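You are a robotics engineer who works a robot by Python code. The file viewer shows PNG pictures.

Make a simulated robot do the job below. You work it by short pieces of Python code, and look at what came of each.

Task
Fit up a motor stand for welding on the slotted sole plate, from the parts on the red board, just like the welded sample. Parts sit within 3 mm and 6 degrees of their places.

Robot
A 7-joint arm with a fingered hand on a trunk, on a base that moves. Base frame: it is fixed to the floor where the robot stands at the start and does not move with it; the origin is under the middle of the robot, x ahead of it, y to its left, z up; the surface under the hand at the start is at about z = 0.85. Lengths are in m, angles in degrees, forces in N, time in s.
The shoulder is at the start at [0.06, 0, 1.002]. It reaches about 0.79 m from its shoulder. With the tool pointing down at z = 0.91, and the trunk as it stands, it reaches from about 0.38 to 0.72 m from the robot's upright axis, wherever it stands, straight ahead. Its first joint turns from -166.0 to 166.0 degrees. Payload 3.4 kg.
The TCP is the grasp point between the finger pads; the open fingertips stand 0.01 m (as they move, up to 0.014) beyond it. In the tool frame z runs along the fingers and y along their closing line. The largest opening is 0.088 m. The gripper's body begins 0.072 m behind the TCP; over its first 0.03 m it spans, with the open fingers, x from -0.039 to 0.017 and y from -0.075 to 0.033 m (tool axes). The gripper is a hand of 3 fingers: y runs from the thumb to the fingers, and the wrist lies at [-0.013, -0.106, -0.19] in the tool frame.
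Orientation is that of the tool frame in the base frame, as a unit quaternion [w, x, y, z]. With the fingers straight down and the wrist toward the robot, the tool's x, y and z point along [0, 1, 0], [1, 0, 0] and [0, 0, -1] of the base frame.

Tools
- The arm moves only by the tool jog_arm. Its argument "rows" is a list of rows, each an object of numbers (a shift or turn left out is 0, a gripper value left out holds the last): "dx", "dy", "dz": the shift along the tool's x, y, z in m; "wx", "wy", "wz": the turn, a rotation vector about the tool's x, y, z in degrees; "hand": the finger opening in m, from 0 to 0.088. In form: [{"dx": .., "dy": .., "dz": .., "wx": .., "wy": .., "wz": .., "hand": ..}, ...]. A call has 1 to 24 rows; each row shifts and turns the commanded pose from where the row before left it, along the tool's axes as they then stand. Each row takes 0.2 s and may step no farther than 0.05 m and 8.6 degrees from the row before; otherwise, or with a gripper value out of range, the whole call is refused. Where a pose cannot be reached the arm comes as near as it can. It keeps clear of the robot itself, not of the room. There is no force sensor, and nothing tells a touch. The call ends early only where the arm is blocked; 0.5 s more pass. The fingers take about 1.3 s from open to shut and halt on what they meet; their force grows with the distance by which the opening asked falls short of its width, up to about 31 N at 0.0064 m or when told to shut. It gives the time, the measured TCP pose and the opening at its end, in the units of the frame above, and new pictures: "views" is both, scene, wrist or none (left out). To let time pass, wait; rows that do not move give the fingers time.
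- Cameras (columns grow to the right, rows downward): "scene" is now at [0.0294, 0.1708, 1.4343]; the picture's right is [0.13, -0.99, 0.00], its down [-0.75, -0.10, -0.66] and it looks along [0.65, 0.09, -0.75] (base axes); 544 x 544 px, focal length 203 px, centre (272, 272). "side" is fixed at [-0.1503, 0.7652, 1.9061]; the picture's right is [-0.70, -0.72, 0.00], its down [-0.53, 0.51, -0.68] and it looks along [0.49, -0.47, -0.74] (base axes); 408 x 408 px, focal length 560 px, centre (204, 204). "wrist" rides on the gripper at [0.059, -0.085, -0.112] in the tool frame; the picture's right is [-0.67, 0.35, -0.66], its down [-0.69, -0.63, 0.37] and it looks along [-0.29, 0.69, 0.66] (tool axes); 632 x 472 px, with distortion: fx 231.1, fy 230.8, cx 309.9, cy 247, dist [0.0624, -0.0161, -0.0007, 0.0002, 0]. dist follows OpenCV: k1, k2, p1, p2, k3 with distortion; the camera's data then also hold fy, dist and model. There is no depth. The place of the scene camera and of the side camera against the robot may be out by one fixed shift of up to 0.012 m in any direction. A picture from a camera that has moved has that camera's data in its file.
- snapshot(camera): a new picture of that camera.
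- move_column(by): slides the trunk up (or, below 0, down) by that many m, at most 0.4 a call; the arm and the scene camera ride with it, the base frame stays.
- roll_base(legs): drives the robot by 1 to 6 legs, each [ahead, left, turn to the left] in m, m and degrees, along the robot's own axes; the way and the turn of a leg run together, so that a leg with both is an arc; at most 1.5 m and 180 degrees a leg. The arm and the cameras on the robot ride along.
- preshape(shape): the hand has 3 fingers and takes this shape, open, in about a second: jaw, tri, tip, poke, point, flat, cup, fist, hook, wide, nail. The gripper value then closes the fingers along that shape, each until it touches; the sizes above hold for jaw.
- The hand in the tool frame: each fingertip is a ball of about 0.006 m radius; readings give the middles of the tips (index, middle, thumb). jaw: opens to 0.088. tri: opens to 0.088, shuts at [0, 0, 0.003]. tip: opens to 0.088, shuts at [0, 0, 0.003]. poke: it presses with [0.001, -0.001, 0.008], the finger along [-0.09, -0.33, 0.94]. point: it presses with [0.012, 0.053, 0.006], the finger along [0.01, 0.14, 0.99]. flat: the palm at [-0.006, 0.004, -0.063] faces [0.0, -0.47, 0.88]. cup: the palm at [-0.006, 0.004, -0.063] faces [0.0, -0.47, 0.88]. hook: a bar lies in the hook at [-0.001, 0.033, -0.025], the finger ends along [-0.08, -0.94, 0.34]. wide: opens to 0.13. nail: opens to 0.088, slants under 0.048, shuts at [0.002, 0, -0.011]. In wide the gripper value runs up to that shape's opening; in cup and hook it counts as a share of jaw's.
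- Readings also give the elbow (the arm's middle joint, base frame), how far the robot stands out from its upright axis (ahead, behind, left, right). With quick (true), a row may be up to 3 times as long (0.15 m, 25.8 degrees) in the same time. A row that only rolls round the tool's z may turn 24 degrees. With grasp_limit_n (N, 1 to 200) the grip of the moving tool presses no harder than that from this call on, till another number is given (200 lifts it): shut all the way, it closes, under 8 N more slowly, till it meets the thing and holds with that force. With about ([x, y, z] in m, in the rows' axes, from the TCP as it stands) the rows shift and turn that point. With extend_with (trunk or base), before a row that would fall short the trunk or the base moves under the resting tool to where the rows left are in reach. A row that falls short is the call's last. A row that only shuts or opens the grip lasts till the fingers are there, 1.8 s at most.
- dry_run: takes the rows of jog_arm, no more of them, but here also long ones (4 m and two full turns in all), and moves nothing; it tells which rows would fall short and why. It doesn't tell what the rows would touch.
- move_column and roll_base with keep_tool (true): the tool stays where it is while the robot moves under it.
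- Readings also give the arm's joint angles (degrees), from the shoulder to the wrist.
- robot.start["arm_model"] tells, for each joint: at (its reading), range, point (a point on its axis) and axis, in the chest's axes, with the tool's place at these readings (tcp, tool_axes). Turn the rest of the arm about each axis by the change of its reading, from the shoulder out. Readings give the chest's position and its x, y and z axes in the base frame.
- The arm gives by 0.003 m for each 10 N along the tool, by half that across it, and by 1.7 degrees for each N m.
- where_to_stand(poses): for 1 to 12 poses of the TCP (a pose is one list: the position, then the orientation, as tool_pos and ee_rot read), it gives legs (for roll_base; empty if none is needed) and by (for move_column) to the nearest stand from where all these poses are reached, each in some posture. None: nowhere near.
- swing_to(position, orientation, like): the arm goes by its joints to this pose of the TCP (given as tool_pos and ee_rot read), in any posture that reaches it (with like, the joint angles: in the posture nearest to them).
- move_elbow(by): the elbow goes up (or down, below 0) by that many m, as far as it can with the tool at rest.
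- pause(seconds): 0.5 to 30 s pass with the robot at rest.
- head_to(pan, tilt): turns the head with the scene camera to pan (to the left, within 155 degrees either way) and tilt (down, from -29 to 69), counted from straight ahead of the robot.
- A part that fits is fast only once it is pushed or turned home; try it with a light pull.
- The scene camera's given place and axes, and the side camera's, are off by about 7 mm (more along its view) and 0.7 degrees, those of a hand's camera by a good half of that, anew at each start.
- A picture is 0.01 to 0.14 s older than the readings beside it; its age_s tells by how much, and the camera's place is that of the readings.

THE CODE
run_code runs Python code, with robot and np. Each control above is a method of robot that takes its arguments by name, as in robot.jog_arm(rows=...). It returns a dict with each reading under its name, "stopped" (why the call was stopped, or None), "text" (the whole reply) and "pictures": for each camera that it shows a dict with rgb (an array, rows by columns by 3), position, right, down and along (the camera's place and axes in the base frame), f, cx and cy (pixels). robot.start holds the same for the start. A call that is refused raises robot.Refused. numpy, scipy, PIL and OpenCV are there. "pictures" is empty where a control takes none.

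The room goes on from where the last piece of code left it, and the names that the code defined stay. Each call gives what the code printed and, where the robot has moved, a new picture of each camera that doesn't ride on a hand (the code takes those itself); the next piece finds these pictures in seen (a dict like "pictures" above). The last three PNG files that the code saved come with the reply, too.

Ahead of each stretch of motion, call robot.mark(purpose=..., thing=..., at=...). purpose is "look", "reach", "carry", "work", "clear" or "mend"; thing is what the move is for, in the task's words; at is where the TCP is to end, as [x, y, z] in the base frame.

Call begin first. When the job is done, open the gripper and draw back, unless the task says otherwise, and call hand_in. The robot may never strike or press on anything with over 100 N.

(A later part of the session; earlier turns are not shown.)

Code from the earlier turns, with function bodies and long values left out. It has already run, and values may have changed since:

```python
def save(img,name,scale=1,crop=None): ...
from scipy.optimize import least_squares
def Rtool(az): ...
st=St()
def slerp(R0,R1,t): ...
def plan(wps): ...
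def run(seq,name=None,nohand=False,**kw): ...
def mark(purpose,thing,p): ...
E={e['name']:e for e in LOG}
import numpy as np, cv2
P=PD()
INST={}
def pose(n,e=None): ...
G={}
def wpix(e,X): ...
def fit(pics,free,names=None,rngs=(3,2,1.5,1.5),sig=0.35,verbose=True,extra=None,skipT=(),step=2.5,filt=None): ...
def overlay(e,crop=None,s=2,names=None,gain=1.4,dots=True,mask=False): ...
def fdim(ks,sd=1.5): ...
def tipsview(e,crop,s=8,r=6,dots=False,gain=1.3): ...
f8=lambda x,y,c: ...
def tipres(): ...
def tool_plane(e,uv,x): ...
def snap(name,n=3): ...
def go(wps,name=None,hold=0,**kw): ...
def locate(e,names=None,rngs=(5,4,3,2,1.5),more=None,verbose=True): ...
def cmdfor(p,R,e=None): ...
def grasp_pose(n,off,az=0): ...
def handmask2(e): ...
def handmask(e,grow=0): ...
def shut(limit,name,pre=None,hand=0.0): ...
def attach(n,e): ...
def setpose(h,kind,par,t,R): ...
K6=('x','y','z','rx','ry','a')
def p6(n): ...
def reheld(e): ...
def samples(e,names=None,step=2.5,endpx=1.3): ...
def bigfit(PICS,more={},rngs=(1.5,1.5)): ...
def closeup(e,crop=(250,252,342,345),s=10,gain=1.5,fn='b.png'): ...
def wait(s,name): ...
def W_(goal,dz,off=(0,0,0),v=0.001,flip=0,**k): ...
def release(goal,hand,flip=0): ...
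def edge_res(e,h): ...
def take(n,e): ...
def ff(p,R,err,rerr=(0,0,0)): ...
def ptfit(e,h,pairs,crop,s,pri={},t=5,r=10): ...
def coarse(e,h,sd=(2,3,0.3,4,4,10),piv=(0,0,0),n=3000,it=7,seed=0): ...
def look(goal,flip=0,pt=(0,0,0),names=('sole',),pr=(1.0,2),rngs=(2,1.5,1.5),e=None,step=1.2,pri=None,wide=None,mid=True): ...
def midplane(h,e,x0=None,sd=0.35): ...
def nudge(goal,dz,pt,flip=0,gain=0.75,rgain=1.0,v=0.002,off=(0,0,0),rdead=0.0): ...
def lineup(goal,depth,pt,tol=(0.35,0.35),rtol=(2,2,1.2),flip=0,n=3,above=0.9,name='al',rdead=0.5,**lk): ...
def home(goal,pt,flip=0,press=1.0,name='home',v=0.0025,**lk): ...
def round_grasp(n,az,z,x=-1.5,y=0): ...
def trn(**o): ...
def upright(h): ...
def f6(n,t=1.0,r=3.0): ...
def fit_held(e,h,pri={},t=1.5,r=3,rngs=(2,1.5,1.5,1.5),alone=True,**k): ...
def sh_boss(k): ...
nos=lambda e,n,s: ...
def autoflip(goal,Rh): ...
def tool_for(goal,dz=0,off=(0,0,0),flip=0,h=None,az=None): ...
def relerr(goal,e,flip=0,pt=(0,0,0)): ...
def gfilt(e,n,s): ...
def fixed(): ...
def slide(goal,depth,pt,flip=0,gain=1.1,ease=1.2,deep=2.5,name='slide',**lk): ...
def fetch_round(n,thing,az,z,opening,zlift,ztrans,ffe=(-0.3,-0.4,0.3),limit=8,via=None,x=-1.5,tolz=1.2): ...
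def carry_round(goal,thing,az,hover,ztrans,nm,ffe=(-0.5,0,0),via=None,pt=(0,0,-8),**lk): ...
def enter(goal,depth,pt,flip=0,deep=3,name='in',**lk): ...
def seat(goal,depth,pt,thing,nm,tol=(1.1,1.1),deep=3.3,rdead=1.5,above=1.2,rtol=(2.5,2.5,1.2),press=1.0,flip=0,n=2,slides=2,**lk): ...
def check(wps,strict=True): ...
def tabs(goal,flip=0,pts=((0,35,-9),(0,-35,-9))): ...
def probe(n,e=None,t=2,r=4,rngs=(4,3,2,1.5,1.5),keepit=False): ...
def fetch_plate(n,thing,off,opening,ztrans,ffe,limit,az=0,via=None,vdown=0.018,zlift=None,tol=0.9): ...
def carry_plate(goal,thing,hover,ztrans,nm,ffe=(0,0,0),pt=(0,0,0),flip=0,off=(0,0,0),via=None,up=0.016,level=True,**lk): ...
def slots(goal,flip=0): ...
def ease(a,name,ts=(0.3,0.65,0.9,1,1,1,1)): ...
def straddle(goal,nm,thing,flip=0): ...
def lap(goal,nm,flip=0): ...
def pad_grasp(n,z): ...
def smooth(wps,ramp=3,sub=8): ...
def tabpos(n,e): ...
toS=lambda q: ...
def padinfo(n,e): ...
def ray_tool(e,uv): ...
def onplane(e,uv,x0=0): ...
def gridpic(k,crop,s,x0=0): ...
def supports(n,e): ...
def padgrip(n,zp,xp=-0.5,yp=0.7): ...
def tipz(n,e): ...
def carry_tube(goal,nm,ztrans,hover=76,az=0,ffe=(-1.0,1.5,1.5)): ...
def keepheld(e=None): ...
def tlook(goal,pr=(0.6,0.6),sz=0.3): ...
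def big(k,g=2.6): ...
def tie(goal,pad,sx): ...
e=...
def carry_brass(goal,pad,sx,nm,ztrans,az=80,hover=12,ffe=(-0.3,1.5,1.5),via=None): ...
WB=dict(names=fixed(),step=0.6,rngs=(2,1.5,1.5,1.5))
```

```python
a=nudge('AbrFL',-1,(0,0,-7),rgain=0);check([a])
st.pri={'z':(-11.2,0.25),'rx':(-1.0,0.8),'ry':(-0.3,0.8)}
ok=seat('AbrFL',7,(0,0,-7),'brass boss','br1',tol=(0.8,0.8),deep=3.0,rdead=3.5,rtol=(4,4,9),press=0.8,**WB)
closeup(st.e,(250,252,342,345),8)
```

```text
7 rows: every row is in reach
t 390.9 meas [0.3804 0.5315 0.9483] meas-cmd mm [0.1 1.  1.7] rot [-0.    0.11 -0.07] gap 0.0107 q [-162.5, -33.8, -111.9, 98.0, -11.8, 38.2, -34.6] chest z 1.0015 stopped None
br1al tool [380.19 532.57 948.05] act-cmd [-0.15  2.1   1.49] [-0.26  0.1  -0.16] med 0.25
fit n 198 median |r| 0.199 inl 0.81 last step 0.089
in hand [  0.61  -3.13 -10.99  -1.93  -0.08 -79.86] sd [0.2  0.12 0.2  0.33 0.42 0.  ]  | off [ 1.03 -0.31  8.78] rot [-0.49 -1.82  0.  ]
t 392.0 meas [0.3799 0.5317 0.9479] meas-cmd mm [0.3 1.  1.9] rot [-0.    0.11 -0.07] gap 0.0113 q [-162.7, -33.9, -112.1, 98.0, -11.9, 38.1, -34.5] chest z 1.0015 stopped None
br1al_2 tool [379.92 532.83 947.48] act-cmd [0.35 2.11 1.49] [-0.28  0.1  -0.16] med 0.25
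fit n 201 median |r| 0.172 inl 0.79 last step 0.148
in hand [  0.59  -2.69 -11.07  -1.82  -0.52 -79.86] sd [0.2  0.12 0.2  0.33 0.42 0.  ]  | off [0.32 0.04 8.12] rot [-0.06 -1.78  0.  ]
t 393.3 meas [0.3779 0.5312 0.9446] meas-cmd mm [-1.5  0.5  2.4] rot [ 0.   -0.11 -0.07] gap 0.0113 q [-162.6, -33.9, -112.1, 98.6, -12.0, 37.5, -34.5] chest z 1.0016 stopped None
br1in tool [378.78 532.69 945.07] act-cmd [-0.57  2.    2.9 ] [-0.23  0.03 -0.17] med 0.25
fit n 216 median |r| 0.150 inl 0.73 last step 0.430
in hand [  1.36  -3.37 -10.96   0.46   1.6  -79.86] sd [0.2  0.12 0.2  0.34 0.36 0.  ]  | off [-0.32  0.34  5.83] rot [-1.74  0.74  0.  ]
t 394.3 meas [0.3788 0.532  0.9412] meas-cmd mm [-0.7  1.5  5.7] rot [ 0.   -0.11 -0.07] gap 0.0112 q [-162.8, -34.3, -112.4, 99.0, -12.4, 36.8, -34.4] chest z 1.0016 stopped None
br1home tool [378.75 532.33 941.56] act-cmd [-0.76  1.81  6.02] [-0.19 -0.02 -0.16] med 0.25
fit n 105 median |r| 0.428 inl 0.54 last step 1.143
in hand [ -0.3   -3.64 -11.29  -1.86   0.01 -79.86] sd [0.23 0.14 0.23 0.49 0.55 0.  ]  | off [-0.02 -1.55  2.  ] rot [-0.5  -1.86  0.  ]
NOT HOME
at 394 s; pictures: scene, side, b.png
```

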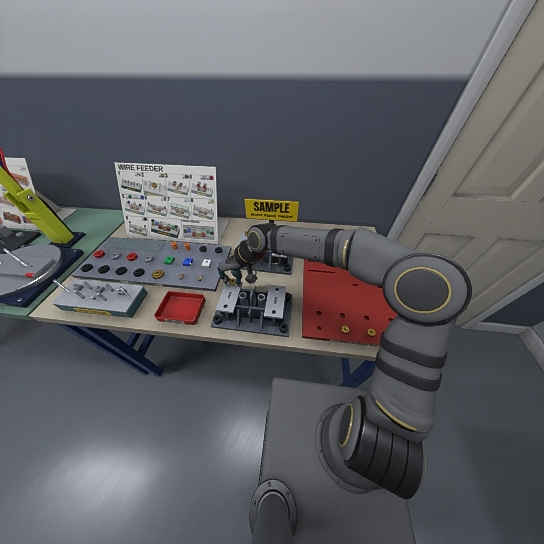

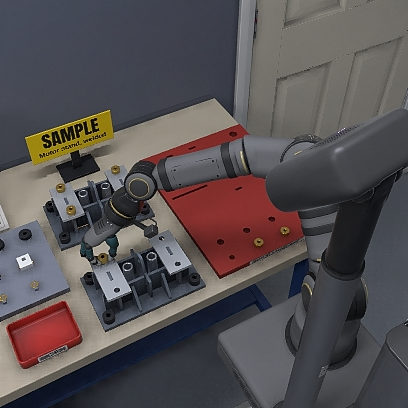

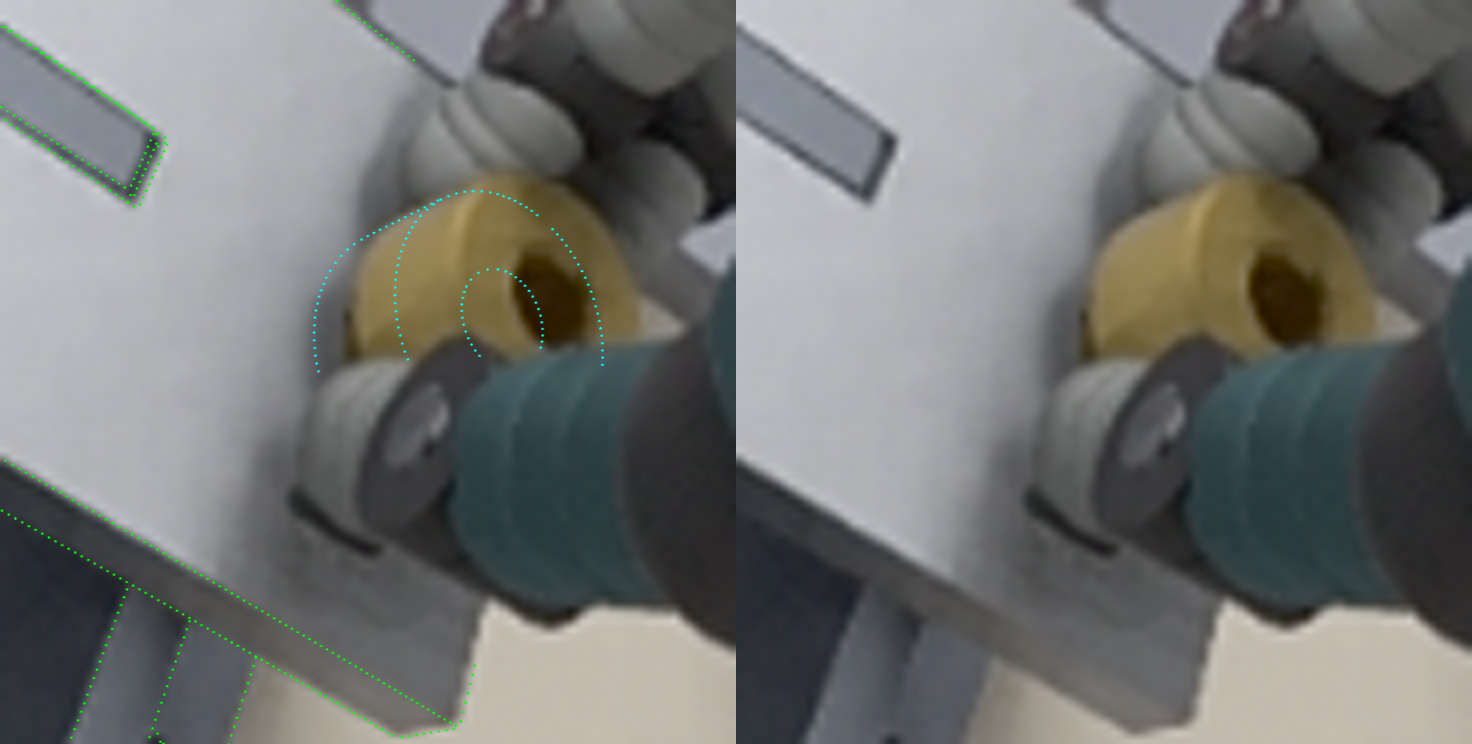

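```python
e=st.e;h=st.held;st.pri={}
for k,v in zip(('x','y','z','rx','ry'),(1.5,-4.5,-8.5,5,5)): P[h+'.'+k]=v
coarse(e,h,(1.2,1.2,1.2,6,6,0.01));fit_held(e,h,filt=gfilt,t=1.5,r=5);print(np.median(np.abs(G['res'][1])),relerr('AbrFL',e,0,(0,0,-7)))
closeup(e,(250,252,342,345),8)
ims=[overlay(E[k],(270,262,342,320),8,dots=False,gain=1.5) for k in('br1hov','br1al_2','br1in','br1home')]
save(np.vstack([np.hstack(ims[:2]),np.hstack(ims[2:])]),'a.png')
```

```text
coarse [  1.42  -3.99  -8.62   5.76   6.71 -79.9 ] score 0.45
fit n 102 median |r| 0.256 inl 0.71 last step 0.324
br1@br1home [ -1.07  -2.77  -5.64   4.94   3.87 -79.9 ] [0.49 0.28 0.51 0.42 0.63 0.  ]
0.25563968438084295 (array([-1.9053, -2.482 ,  7.6901]), array([-3.2107,  5.4702,  0.    ]))
at 394 s; pictures: b.png, a.png
```

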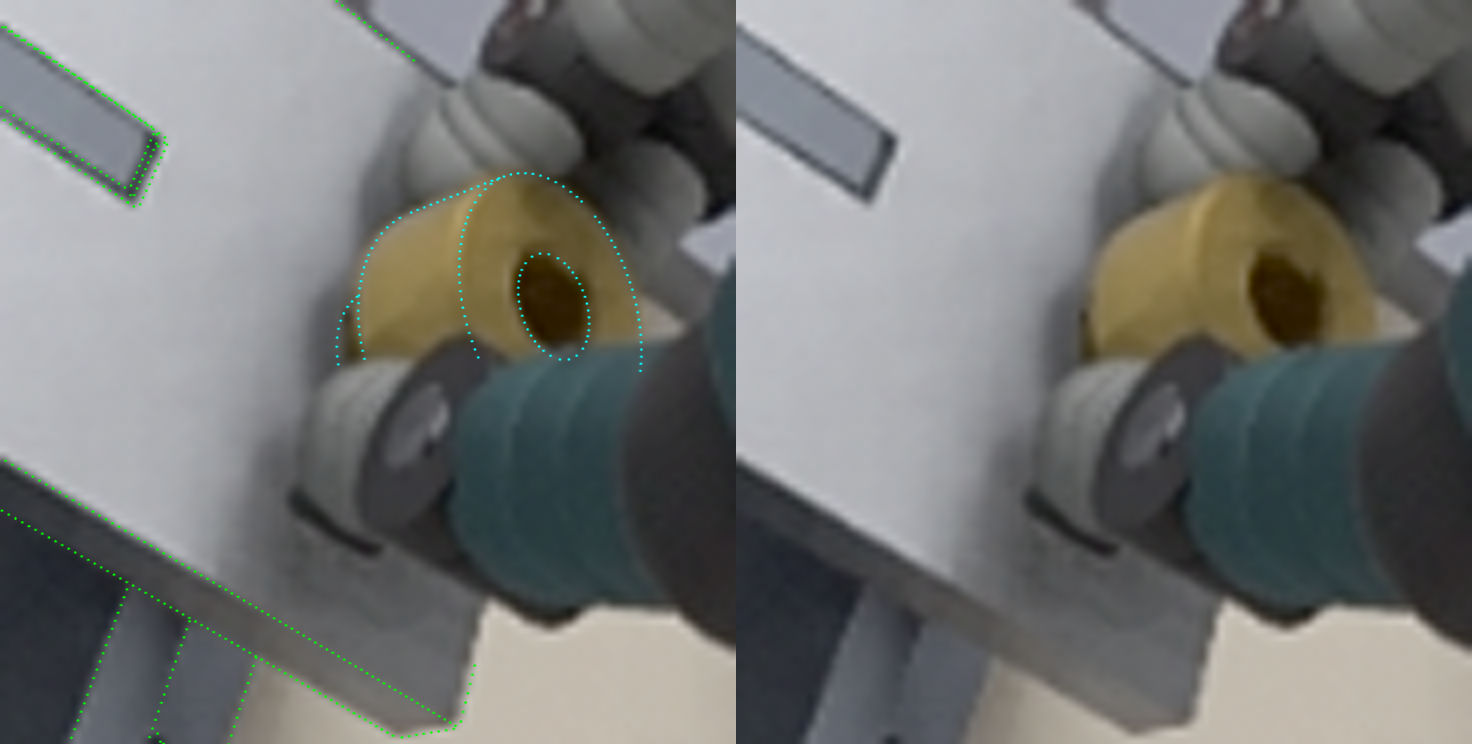

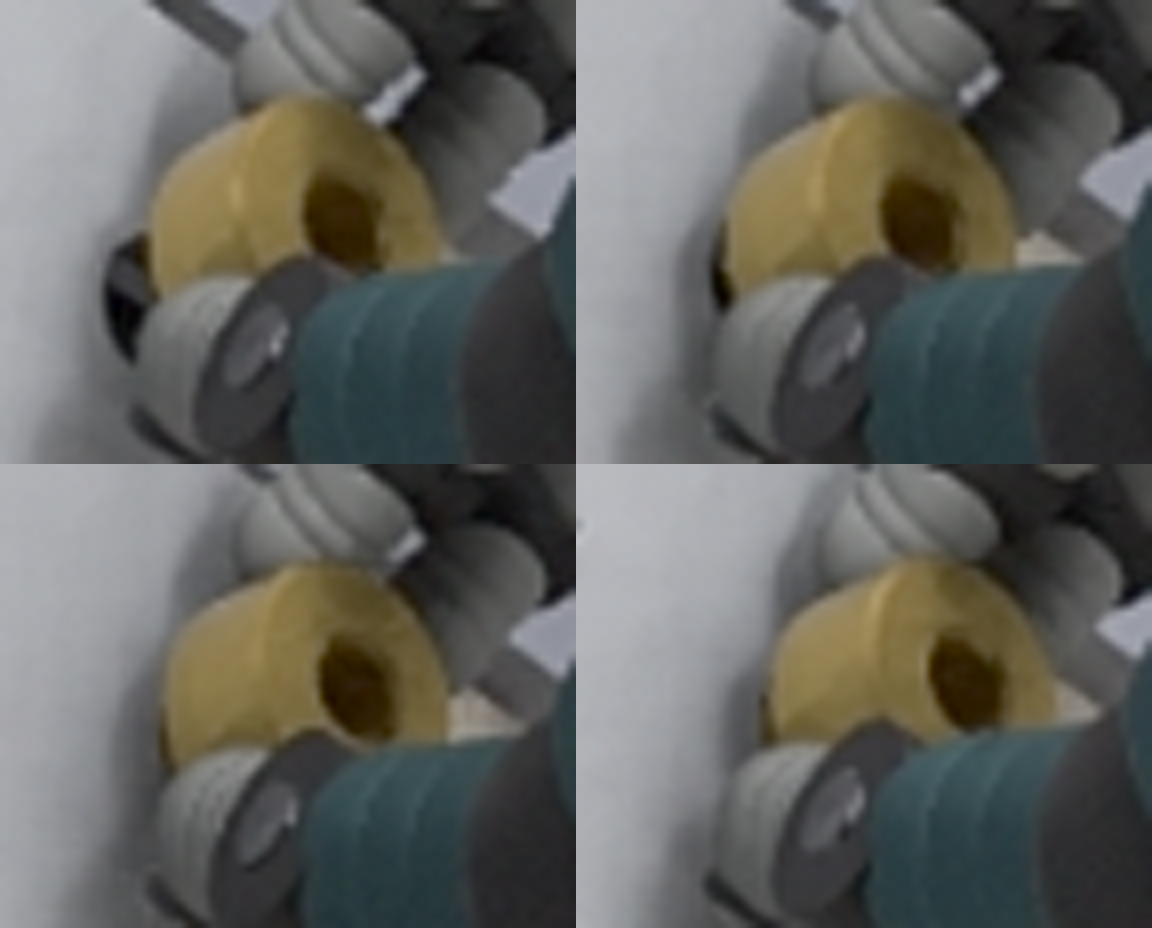

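```python
mark('mend','brass boss',tool_for('AbrFL',az=80)[0]/1000)
p0=st.p.copy();sh=np.array([1.3,1.6,0])/1000;up=np.array([0,0,0.0038])
seq=[(p0+up*0.6,st.R,0.0),(p0+up,st.R,0.0),(p0+up+sh*0.4,st.R,0.0),(p0+up+sh*0.8,st.R,0.0),(p0+up+sh,st.R,0.0),(p0+up+sh,st.R,0.0)]+[(p0+up+sh-[0,0,z/1000],st.R,0.0) for z in(0.7,1.4,1.4,1.4)]
e=run(seq,'br1sl');keepheld();h=st.held
coarse(e,h,(1.2,1.2,0.8,5,5,0.01));fit_held(e,h,filt=gfilt,t=1.0,r=4,pri={'z':(-7,0.7)});print(np.median(np.abs(G['res'][1])),relerr('AbrFL',e,0,(0,0,-7)))
closeup(e,(250,252,342,345),8)
```

```text
t 396.3 meas [0.3791 0.5339 0.9415] meas-cmd mm [-1.7  1.8  3.6] rot [-0.    0.11 -0.18] gap 0.0111 q [-163.5, -34.6, -112.8, 98.4, -12.7, 37.1, -34.1] chest z 1.0015 stopped None
br1sl tool [379.46 534.26 940.63] act-cmd [-1.34  2.15  2.69] [-0.3   0.11 -0.18] med 0.26
coarse [ -1.54  -2.91  -5.58   1.11   6.65 -80.15] score 0.43
fit n 114 median |r| 0.286 inl 0.70 last step 0.084
br1@br1sl [ -1.27  -2.82  -5.3    0.69   3.35 -80.15] [0.4  0.23 0.41 0.42 0.55 0.  ]
0.28556777896016083 (array([-0.699 , -0.787 ,  7.0665]), array([-3.5017,  1.3226,  0.    ]))
at 396 s; pictures: scene, side, b.png
```

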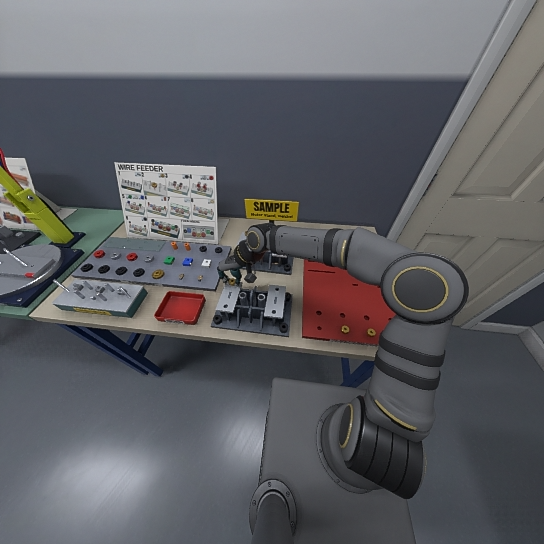

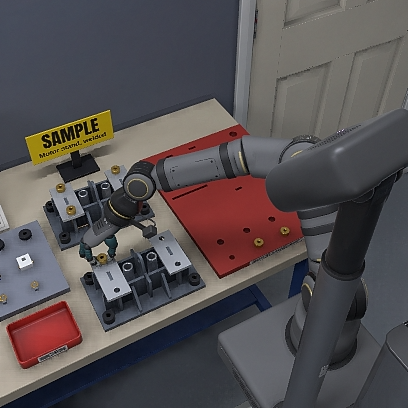

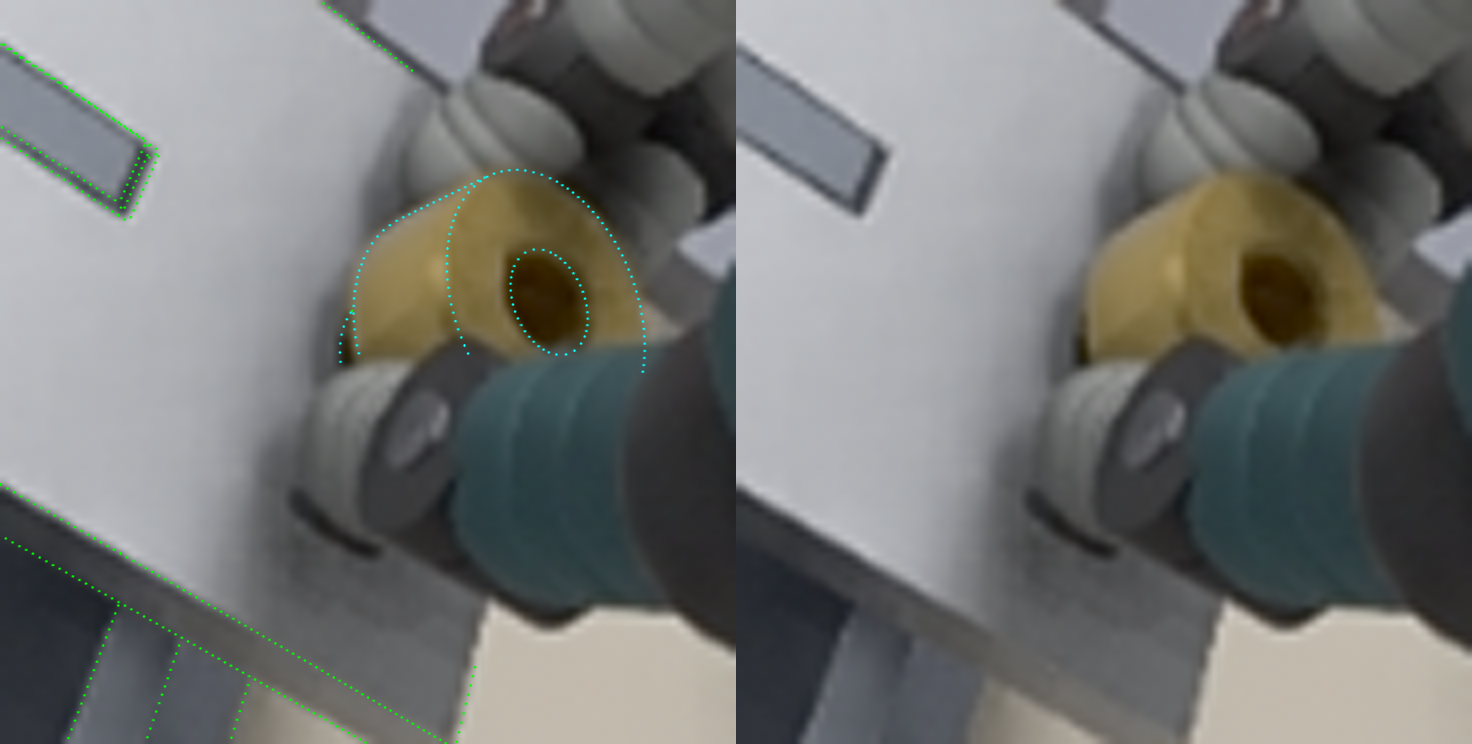

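```python
p0=st.p.copy()
e=run([(p0+[0.0003,0,-z/1000],st.R,0.0) for z in(0.7,1.4,2.0,2.0,2.0)],'br1sl');keepheld();h=st.held
fit_held(e,h,filt=gfilt,t=1.0,r=4,pri={'z':(-7,0.7)});print(np.median(np.abs(G['res'][1])),relerr('AbrFL',e,0,(0,0,-7)))
ims=[overlay(E[k],(270,262,342,320),8,dots=False,gain=1.5) for k in('br1sl',e['name'])]
save(np.hstack(ims),'a.png')
```

```text
t 397.5 meas [0.378  0.5349 0.9399] meas-cmd mm [-3.1  2.8  4. ] rot [-0.    0.11 -0.07] gap 0.0111 q [-163.6, -34.8, -112.9, 98.5, -12.9, 36.9, -34.1] chest z 1.0022 stopped None
br1sl_2 tool [379.14 534.51 939.23] act-cmd [-1.97  2.39  3.29] [-0.3   0.09 -0.16] med 0.26
fit n 102 median |r| 0.385 inl 0.57 last step 0.856
br1@br1sl_2 [ -0.34  -3.45  -5.6   -5.07   3.91 -80.15] [0.39 0.22 0.4  0.57 0.72 0.  ]
0.3852272284814294 (array([0.4297, 0.0861, 5.3901]), array([-4.9724, -4.2934,  0.    ]))
at 398 s; pictures: scene, side, a.png
```

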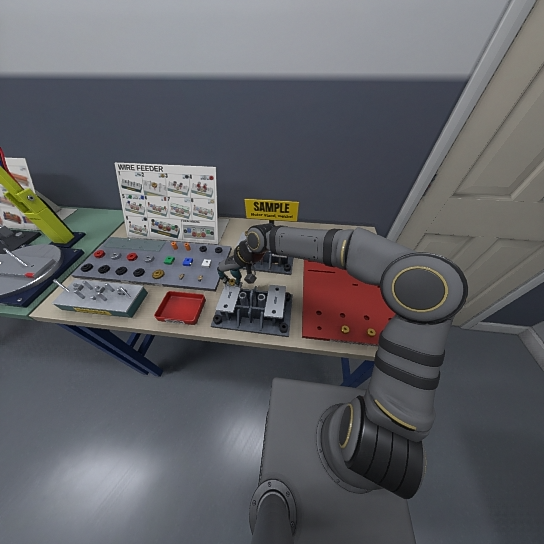

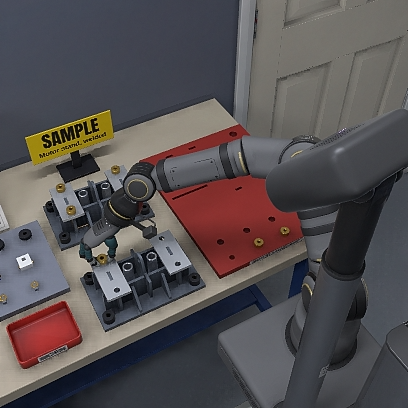

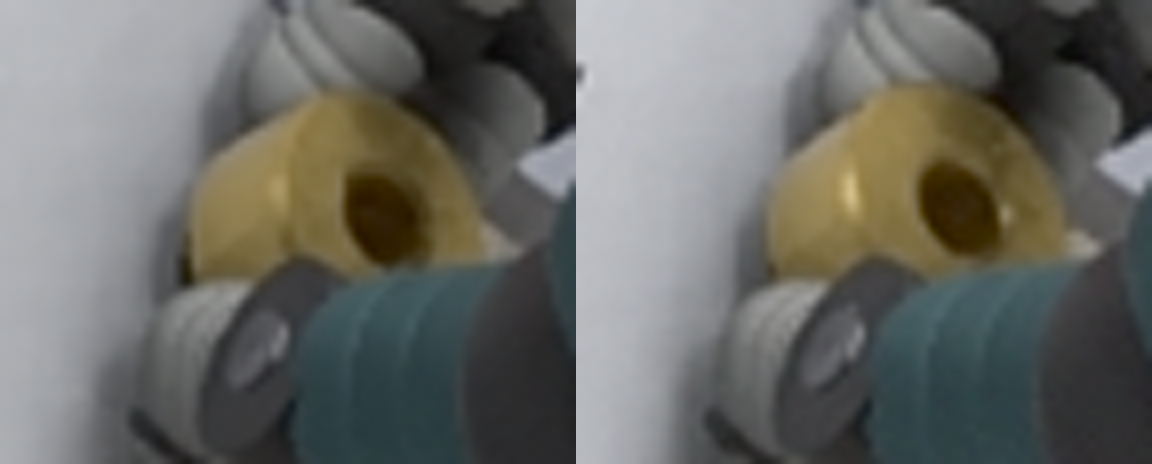

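```python
from scipy.spatial import ConvexHull
from scipy.ndimage import map_coordinates,gaussian_filter
BM=dict(R=10.9,h=12.0,f=0.9,rb=4.3)
def bpts(m=BM):
    prof=[(m['R']-m['f']+m['f']*np.sin(a),m['f']-m['f']*np.cos(a)) for a in np.radians([0,30,60,90])]
    prof+=[(r,m['h']-z) for r,z in prof]
    th=np.radians(np.arange(0,360,3));return np.array([[r*np.cos(t),r*np.sin(t),z] for r,z in prof for t in th])
def yel(e):
    im=e['img'];return (im[...,0]+im[...,1])/2-im[...,2]
def hullsd(uv,pts):
    H=ConvexHull(uv);return (pts@H.equations[:,:2].T+H.equations[:,2]).max(1)
def outline(e,t,R,m=BM,rng=3.0):
    uv=wpix(e,t+bpts(m)@R.T);H=uv[ConvexHull(uv).vertices];H=np.vstack([H,H[:1]]);s=np.r_[0,np.cumsum(np.linalg.norm(np.diff(H,axis=0),axis=1))]
    ss=np.arange(0,s[-1],1.0);C=np.c_[np.interp(ss,s,H[:,0]),np.interp(ss,s,H[:,1])];T=np.roll(C,-1,0)-np.roll(C,1,0);T/=np.linalg.norm(T,axis=1)[:,None];N=np.c_[T[:,1],-T[:,0]]
    if ((C-C.mean(0))*N).sum()<0: N=-N
    Y=yel(e);k=np.arange(-rng-2,rng+2.01,0.25);out=[]
    for c,n in zip(C,N):
        q=c+k[:,None]*n;y=map_coordinates(Y,[q[:,1],q[:,0]],order=1)
        if y[:6].mean()<22 or y[-4:].mean()>14: continue
        g=-np.gradient(gaussian_filter(y,2));j=np.argmax(g[8:-8])+8;hi,lo=y[max(0,j-8)],y[min(len(y)-1,j+8)]
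        if hi-lo<15: continue
        lv=(hi+lo)/2;idx=[i for i in range(j-8,j+7) if y[i]>=lv>y[i+1]]
        if idx: i=idx[0];out.append(c+(k[i]+0.25*(y[i]-lv)/(y[i]-y[i+1]))*n)
    return np.array(out)
def bore(e,t,R,m=BM,rng=2.5):
    th=np.radians(np.arange(0,360,10));L=np.c_[m['rb']*np.cos(th),m['rb']*np.sin(th),np.full(len(th),m['h'])];C=wpix(e,t+L@R.T);N=C-C.mean(0);N/=np.linalg.norm(N,axis=1)[:,None]
    Y=e['img'][...,:2].mean(2);Yl=yel(e);k=np.arange(-rng-1,rng+1.01,0.25);out=[]
    for c,n in zip(C,N):
        q=c+k[:,None]*n;y=map_coordinates(Y,[q[:,1],q[:,0]],order=1)
        if map_coordinates(Yl,[q[-1:,1],q[-1:,0]],order=1)[0]<25: continue
        g=np.gradient(gaussian_filter(y,2));j=np.argmax(g[4:-4])+4
        if g[j]>1.5: out.append(c+(k[j]+0.25*0.5*(g[j-1]-g[j+1])/(g[j-1]-2*g[j]+g[j+1]-1e-9))*n)
    return np.array(out)
def showb(e,t,R,O,B,crop=(274,264,340,312),s=12):
    im=np.ascontiguousarray(overlay(e,crop,s,dots=False,gain=1.5));f=lambda u:tuple(int(x) for x in (u-crop[:2]+0.5)*s)
    uv=wpix(e,t+bpts()@R.T);H=uv[ConvexHull(uv).vertices];cv2.polylines(im,[np.array([f(u) for u in H])],True,(0,255,255),1)
    th=np.radians(np.arange(0,360,10))
    for r,z,col in((BM['rb'],BM['h'],(0,255,255)),(6,-7,(255,0,255))):
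        cv2.polylines(im,[np.array([f(u) for u in wpix(e,t+np.c_[r*np.cos(th),r*np.sin(th),np.full(len(th),z)]@R.T)])],True,col,1)
    for u in list(O)+list(B): cv2.circle(im,f(u),2,(255,0,0),-1)
    return im
def bfit(e,h,pri={},it=3,t_=1.5,r_=5,sig=0.3,verbose=True):
    ks=('x','y','z','rx','ry');x0=np.array([P[h+'.'+k] for k in ks]);mu=np.array([pri.get(k,(x,0))[0] for k,x in zip(ks,x0)]);sd=np.array([pri.get(k,(0,t_ if i<3 else r_))[1] for i,k in enumerate(ks)])
    th=np.radians(np.arange(0,360,5));LB=np.c_[BM['rb']*np.cos(th),BM['rb']*np.sin(th),np.full(len(th),BM['h'])];L=bpts();x=x0
    def st_(x):
        for k,v in zip(ks,x): P[h+'.'+k]=float(v)
        return pose(h,e)
    for i in range(it):
        t,R=st_(x);O=outline(e,t,R,rng=3.0 if i==0 else 2.0);B=bore(e,t,R)
        def f(x):
            t,R=st_(x);a=hullsd(wpix(e,t+L@R.T),O)/sig;b=hullsd(wpix(e,t+LB@R.T),B)/(sig*1.7) if len(B) else np.zeros(0);r=np.r_[a,b]
            return np.r_[np.sign(r)*np.sqrt(np.log1p(r**2))*0.6,(x-mu)/sd]
        s=least_squares(f,x,diff_step=1e-3,x_scale=1);x=s.x
    t,R=st_(x);cv=np.sqrt(np.diag(np.linalg.inv(s.jac.T@s.jac)))
    if verbose: print(e['name'],np.round(x,2),'sd',np.round(cv,2),'n',len(O),len(B),'med %.2f %.2f'%(np.median(np.abs(hullsd(wpix(e,t+L@R.T),O))),np.median(hullsd(wpix(e,t+LB@R.T),B)) if len(B) else 0))
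    return showb(e,t,R,O,B)
ims=[]
for k,x in [('br1hov',(0.5,-2.7,-11.3,0,0)),('br1al_2',(0.5,-2.7,-11.3,0,0)),('br1in',(0.5,-3.2,-10,2,2)),('br1home',(-0.3,-3.2,-6.5,5,4)),('br1sl',(-0.5,-3.2,-6.3,1,3)),('br1sl_2',(-0.3,-3.4,-5.8,-5,4))]:
    hh='br1@'+k
    for kk,v in zip(('x','y','z','rx','ry'),x): P[hh+'.'+kk]=v
    ims.append(bfit(E[k],hh));st.held=hh;print('     ',np.round(relerr('AbrFL',E[k],0,(0,0,-7)),2).tolist())
save(np.vstack([np.hstack(ims[:2]),np.hstack(ims[2:4]),np.hstack(ims[4:])]),'a.png')
```

```text
br1hov [  0.05  -3.03 -11.03  -4.24   0.9 ] sd [0.67 0.37 0.69 1.07 1.52] n 67 24 med 0.08 -0.34
      [[1.04, 0.78, 11.72], [-1.86, -3.91, -0.0]]
br1al_2 [  0.35  -3.2  -11.3   -3.69   0.53] sd [0.7  0.37 0.72 1.11 1.57] n 66 24 med 0.15 -0.31
      [[0.99, -0.45, 7.91], [-1.4, -3.46, 0.0]]
br1in [  0.55  -3.61 -10.73  -1.47   1.93] sd [0.68 0.38 0.71 1.05 1.39] n 67 24 med 0.11 -0.09
      [[0.01, -0.57, 6.07], [-2.37, -1.11, -0.0]]
br1home [-0.33 -3.98 -6.96 -0.52  3.58] sd [0.71 0.41 0.73 1.   1.3 ] n 65 24 med 0.16 -0.03
      [[0.08, -2.02, 6.34], [-3.8, 0.03, 0.0]]
br1sl [-0.68 -4.03 -6.45 -5.07  2.43] sd [0.64 0.36 0.65 1.02 1.32] n 65 25 med 0.06 0.00
      [[1.29, -0.4, 5.93], [-3.51, -4.51, -0.0]]
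br1sl_2 [-0.14 -4.25 -5.98 -9.26  2.24] sd [0.61 0.34 0.61 1.02 1.35] n 67 27 med 0.08 -0.48
      [[1.78, 0.28, 5.06], [-4.0, -8.7, -0.0]]
at 398 s; pictures: a.png
```

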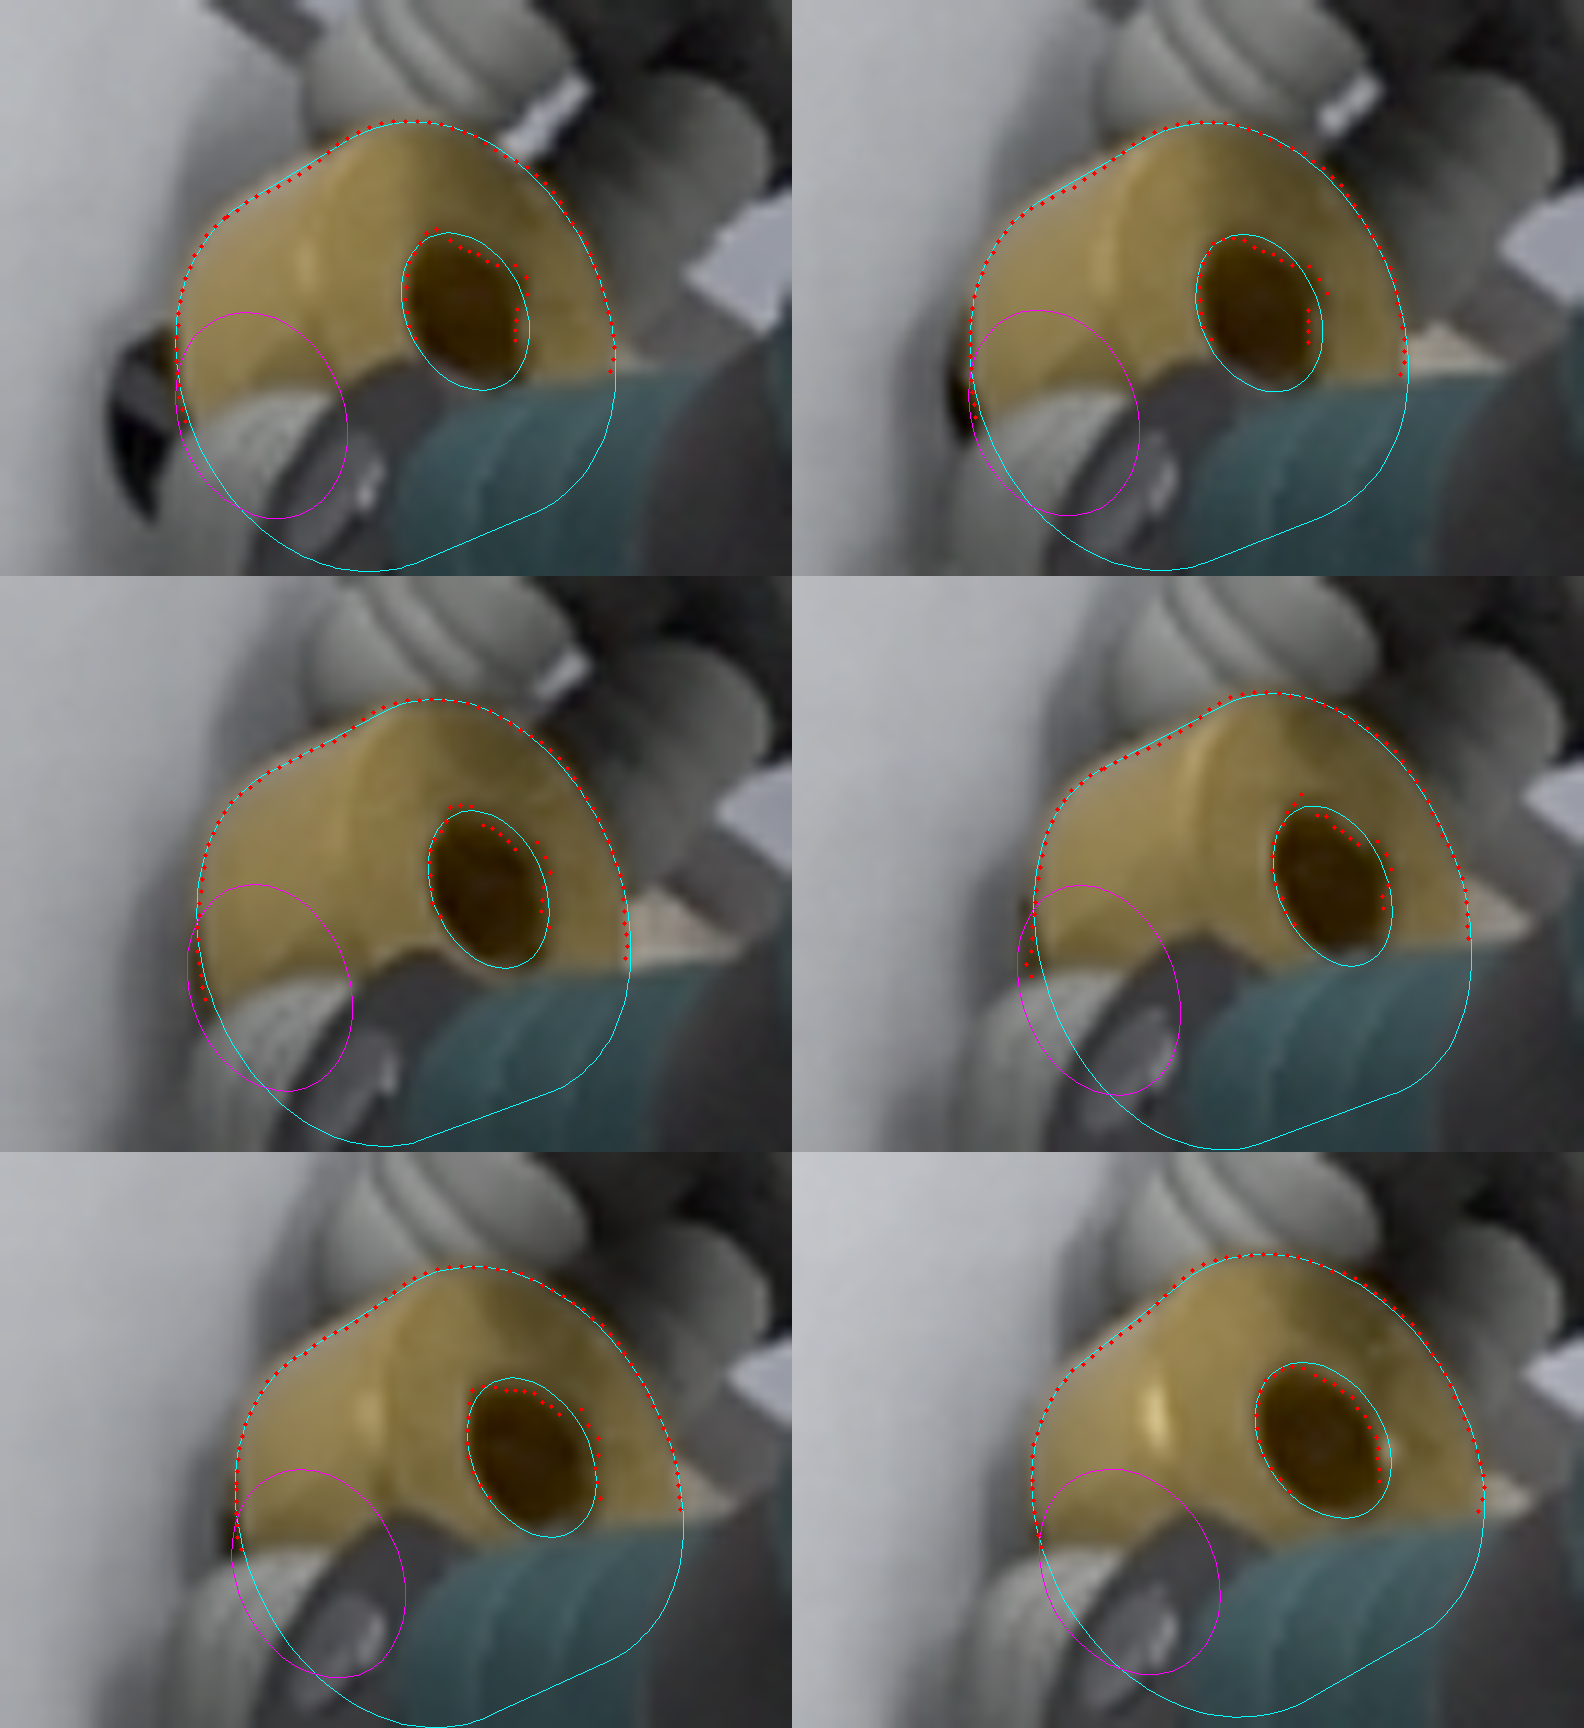

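```python
def yel(e):
    im=e['img'];return (im[...,1]-im[...,2])*1.2
P0={k:P['br1.'+k] for k in K6}
for k in('br1pre',):
    ims=[bfit(E[k],'br1',t_=1.5,r_=5)];print(p6('br1')-np.array(list(P0.values())))
    for kk in K6: P['br1.'+kk]=P0[kk]
hh='br1@br1grip'
for kk,v in zip(('x','y','z','rx','ry'),(0.7,-1.9,-11.43,0,0)): P[hh+'.'+kk]=v
ims.append(bfit(E['br1grip'],hh))
for k in('br1hov','br1al_2','br1in','br1home','br1sl','br1sl_2'):
    hh='br1@'+k;im=bfit(E[k],hh);st.held=hh;print('     ',np.round(relerr('AbrFL',E[k],0,(0,0,-7)),2).tolist())
    if k in('br1hov','br1sl_2'): ims.append(im)
save(np.vstack([np.hstack(ims[:2]),np.hstack(ims[2:4])]),'a.png')
```

```text
br1pre [-184.25  110.45   -0.35    1.3    -1.01] sd [0.35 0.32 0.38 1.08 1.04] n 100 36 med 0.12 0.50
[ 0.3531  0.2581 -0.35    1.3    -1.01    0.    ]
br1grip [  0.4   -2.72 -11.85  -0.89   0.18] sd [0.8  0.46 0.83 1.05 1.44] n 55 25 med 0.08 0.40
br1hov [ -0.02  -3.04 -11.    -4.28   1.35] sd [0.67 0.37 0.69 1.04 1.48] n 66 24 med 0.10 -0.28
      [[1.04, 0.65, 11.75], [-2.31, -3.89, 0.0]]
br1al_2 [  0.37  -3.28 -11.41  -3.95   0.95] sd [0.7  0.38 0.72 1.07 1.55] n 66 24 med 0.11 -0.32
      [[1.1, -0.49, 7.8], [-1.85, -3.65, -0.0]]
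br1in [  0.76  -3.83 -11.01  -1.96   2.02] sd [0.69 0.39 0.72 1.07 1.38] n 69 24 med 0.09 -0.18
      [[0.32, -0.42, 5.79], [-2.54, -1.58, -0.0]]
br1home [-0.03 -4.22 -7.29 -0.87  3.59] sd [0.7  0.41 0.72 1.01 1.29] n 64 24 med 0.15 -0.04
      [[0.4, -1.77, 6.0], [-3.87, -0.31, -0.0]]
br1sl [-0.45 -4.23 -6.71 -5.48  2.4 ] sd [0.65 0.37 0.66 1.02 1.39] n 65 24 med 0.08 0.01
      [[1.58, -0.22, 5.67], [-3.55, -4.91, 0.0]]
br1sl_2 [-0.03 -4.37 -6.1  -9.57  2.08] sd [0.62 0.34 0.62 1.02 1.36] n 67 27 med 0.11 -0.43
      [[1.96, 0.38, 4.94], [-3.89, -9.03, 0.0]]
at 398 s; pictures: a.png
```

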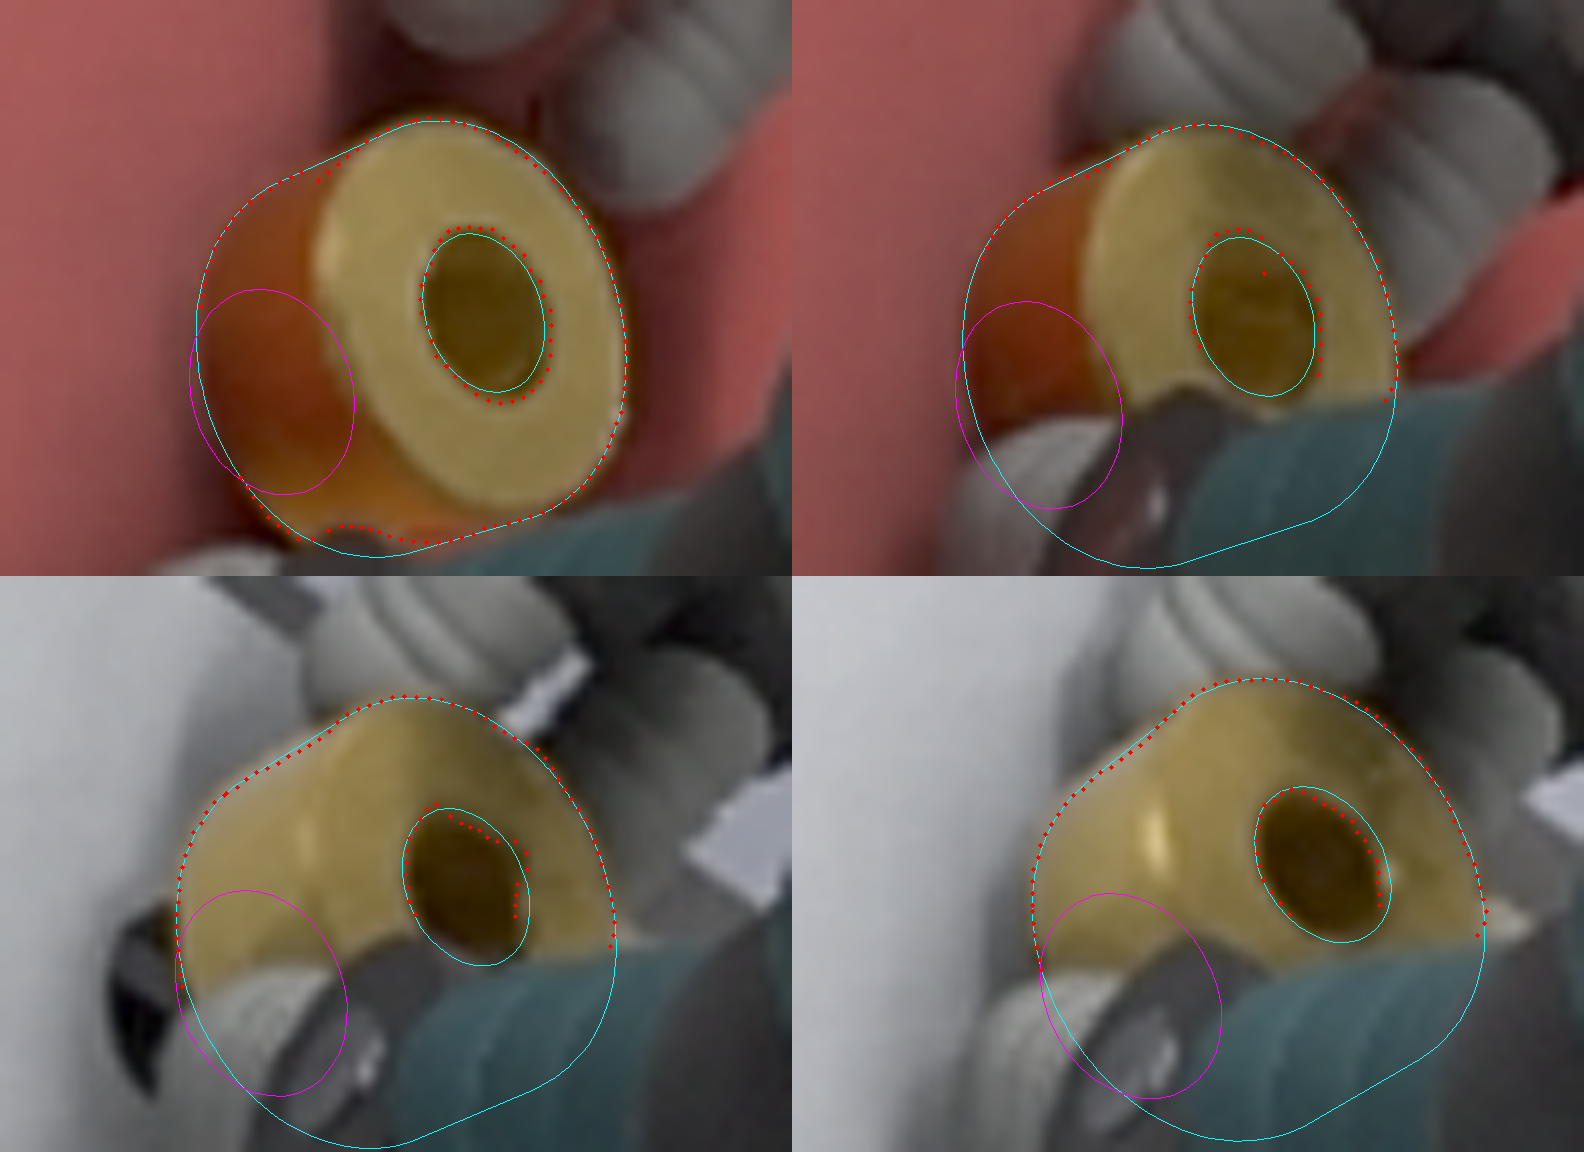

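```python
import inspect
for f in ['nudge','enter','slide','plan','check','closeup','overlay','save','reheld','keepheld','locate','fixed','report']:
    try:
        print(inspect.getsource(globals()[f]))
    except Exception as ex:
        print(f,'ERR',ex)
print(list(E)[-12:])
print(st.p,st.hand,st.held,st.pri)
print(p6('AbrFL'),pose('AbrFL')[0])
```

```text
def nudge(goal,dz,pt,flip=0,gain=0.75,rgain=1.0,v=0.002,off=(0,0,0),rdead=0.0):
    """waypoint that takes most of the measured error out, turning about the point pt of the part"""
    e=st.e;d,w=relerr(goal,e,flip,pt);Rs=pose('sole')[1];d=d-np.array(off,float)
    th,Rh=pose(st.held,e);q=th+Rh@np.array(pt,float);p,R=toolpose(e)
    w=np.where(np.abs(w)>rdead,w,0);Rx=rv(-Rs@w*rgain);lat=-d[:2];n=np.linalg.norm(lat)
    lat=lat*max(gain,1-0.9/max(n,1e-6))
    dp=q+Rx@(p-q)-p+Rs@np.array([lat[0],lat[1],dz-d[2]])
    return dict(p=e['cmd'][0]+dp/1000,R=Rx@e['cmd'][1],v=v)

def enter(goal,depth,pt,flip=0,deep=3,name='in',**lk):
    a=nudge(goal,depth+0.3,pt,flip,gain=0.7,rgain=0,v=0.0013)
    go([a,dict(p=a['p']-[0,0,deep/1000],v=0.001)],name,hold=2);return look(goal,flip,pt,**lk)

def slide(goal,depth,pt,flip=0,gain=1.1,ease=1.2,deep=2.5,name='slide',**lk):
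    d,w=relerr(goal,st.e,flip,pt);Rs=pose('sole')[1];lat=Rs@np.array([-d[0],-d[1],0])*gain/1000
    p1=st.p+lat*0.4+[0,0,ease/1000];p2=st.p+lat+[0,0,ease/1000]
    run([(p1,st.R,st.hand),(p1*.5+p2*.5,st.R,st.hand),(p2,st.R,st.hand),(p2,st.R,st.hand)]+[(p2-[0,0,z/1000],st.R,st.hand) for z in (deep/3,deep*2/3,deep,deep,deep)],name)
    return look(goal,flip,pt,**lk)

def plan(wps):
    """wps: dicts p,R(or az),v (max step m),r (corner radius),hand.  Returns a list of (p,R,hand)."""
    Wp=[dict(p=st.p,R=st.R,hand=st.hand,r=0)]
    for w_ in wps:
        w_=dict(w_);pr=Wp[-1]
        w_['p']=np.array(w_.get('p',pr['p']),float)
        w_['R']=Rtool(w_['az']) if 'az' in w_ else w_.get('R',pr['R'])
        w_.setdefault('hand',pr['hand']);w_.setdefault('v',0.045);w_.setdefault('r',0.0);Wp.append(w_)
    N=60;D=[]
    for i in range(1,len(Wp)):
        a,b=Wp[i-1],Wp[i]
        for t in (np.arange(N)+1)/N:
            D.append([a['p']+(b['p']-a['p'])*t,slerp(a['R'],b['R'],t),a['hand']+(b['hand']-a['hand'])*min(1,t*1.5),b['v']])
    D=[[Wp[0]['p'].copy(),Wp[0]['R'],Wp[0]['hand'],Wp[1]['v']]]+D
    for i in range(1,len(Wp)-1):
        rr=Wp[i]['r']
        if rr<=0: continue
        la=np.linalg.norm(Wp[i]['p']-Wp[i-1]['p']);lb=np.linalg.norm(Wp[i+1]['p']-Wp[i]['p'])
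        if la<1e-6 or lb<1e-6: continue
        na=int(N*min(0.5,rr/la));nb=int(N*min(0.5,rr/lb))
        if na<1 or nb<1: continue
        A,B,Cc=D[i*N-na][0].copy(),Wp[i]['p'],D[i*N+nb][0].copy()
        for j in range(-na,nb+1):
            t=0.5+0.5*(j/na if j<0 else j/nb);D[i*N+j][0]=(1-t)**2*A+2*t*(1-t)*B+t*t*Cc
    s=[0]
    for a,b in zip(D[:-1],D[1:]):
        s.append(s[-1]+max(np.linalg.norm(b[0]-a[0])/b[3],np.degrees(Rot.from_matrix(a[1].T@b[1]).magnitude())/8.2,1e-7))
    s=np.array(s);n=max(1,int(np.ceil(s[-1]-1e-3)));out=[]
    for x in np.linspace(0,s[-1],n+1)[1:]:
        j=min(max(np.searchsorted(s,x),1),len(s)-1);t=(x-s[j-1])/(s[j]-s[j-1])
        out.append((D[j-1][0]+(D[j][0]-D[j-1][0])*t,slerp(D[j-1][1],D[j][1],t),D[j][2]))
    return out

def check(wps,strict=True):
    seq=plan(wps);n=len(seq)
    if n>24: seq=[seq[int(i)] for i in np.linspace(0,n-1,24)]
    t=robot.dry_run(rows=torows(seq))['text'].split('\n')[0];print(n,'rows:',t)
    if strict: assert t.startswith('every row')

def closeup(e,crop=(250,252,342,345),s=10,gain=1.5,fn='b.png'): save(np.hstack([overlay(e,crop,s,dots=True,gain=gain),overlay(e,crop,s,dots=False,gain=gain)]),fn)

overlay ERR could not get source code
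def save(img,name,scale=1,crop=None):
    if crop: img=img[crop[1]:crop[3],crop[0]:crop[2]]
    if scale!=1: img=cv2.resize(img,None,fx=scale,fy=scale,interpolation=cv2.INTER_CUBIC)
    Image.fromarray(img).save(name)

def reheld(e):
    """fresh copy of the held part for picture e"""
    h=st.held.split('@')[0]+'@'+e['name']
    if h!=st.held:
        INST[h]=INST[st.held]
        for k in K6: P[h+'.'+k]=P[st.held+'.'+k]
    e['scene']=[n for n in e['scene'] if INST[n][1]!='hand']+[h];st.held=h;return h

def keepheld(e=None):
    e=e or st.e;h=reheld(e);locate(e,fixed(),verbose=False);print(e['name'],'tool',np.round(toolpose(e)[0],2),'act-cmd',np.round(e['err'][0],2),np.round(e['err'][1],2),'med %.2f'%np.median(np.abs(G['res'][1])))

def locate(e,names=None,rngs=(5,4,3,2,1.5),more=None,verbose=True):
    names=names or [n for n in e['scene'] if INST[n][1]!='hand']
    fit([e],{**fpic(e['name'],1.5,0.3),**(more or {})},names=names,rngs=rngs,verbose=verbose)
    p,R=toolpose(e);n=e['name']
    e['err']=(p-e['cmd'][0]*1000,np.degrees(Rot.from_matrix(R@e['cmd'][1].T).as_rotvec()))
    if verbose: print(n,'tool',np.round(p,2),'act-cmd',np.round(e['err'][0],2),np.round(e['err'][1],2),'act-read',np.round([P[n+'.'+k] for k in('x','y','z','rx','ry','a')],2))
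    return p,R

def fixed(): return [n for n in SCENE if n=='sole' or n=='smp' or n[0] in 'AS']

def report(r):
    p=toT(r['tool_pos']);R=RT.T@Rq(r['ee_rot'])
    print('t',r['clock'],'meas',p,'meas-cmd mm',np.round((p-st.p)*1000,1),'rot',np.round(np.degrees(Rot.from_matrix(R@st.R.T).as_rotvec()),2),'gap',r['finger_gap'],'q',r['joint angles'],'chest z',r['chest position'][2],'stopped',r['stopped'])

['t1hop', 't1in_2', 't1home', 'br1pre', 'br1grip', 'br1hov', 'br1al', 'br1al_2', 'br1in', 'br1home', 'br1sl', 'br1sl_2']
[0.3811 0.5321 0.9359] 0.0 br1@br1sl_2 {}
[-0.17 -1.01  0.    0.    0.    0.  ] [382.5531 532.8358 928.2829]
at 398 s; pictures: none, as the robot has not moved
```

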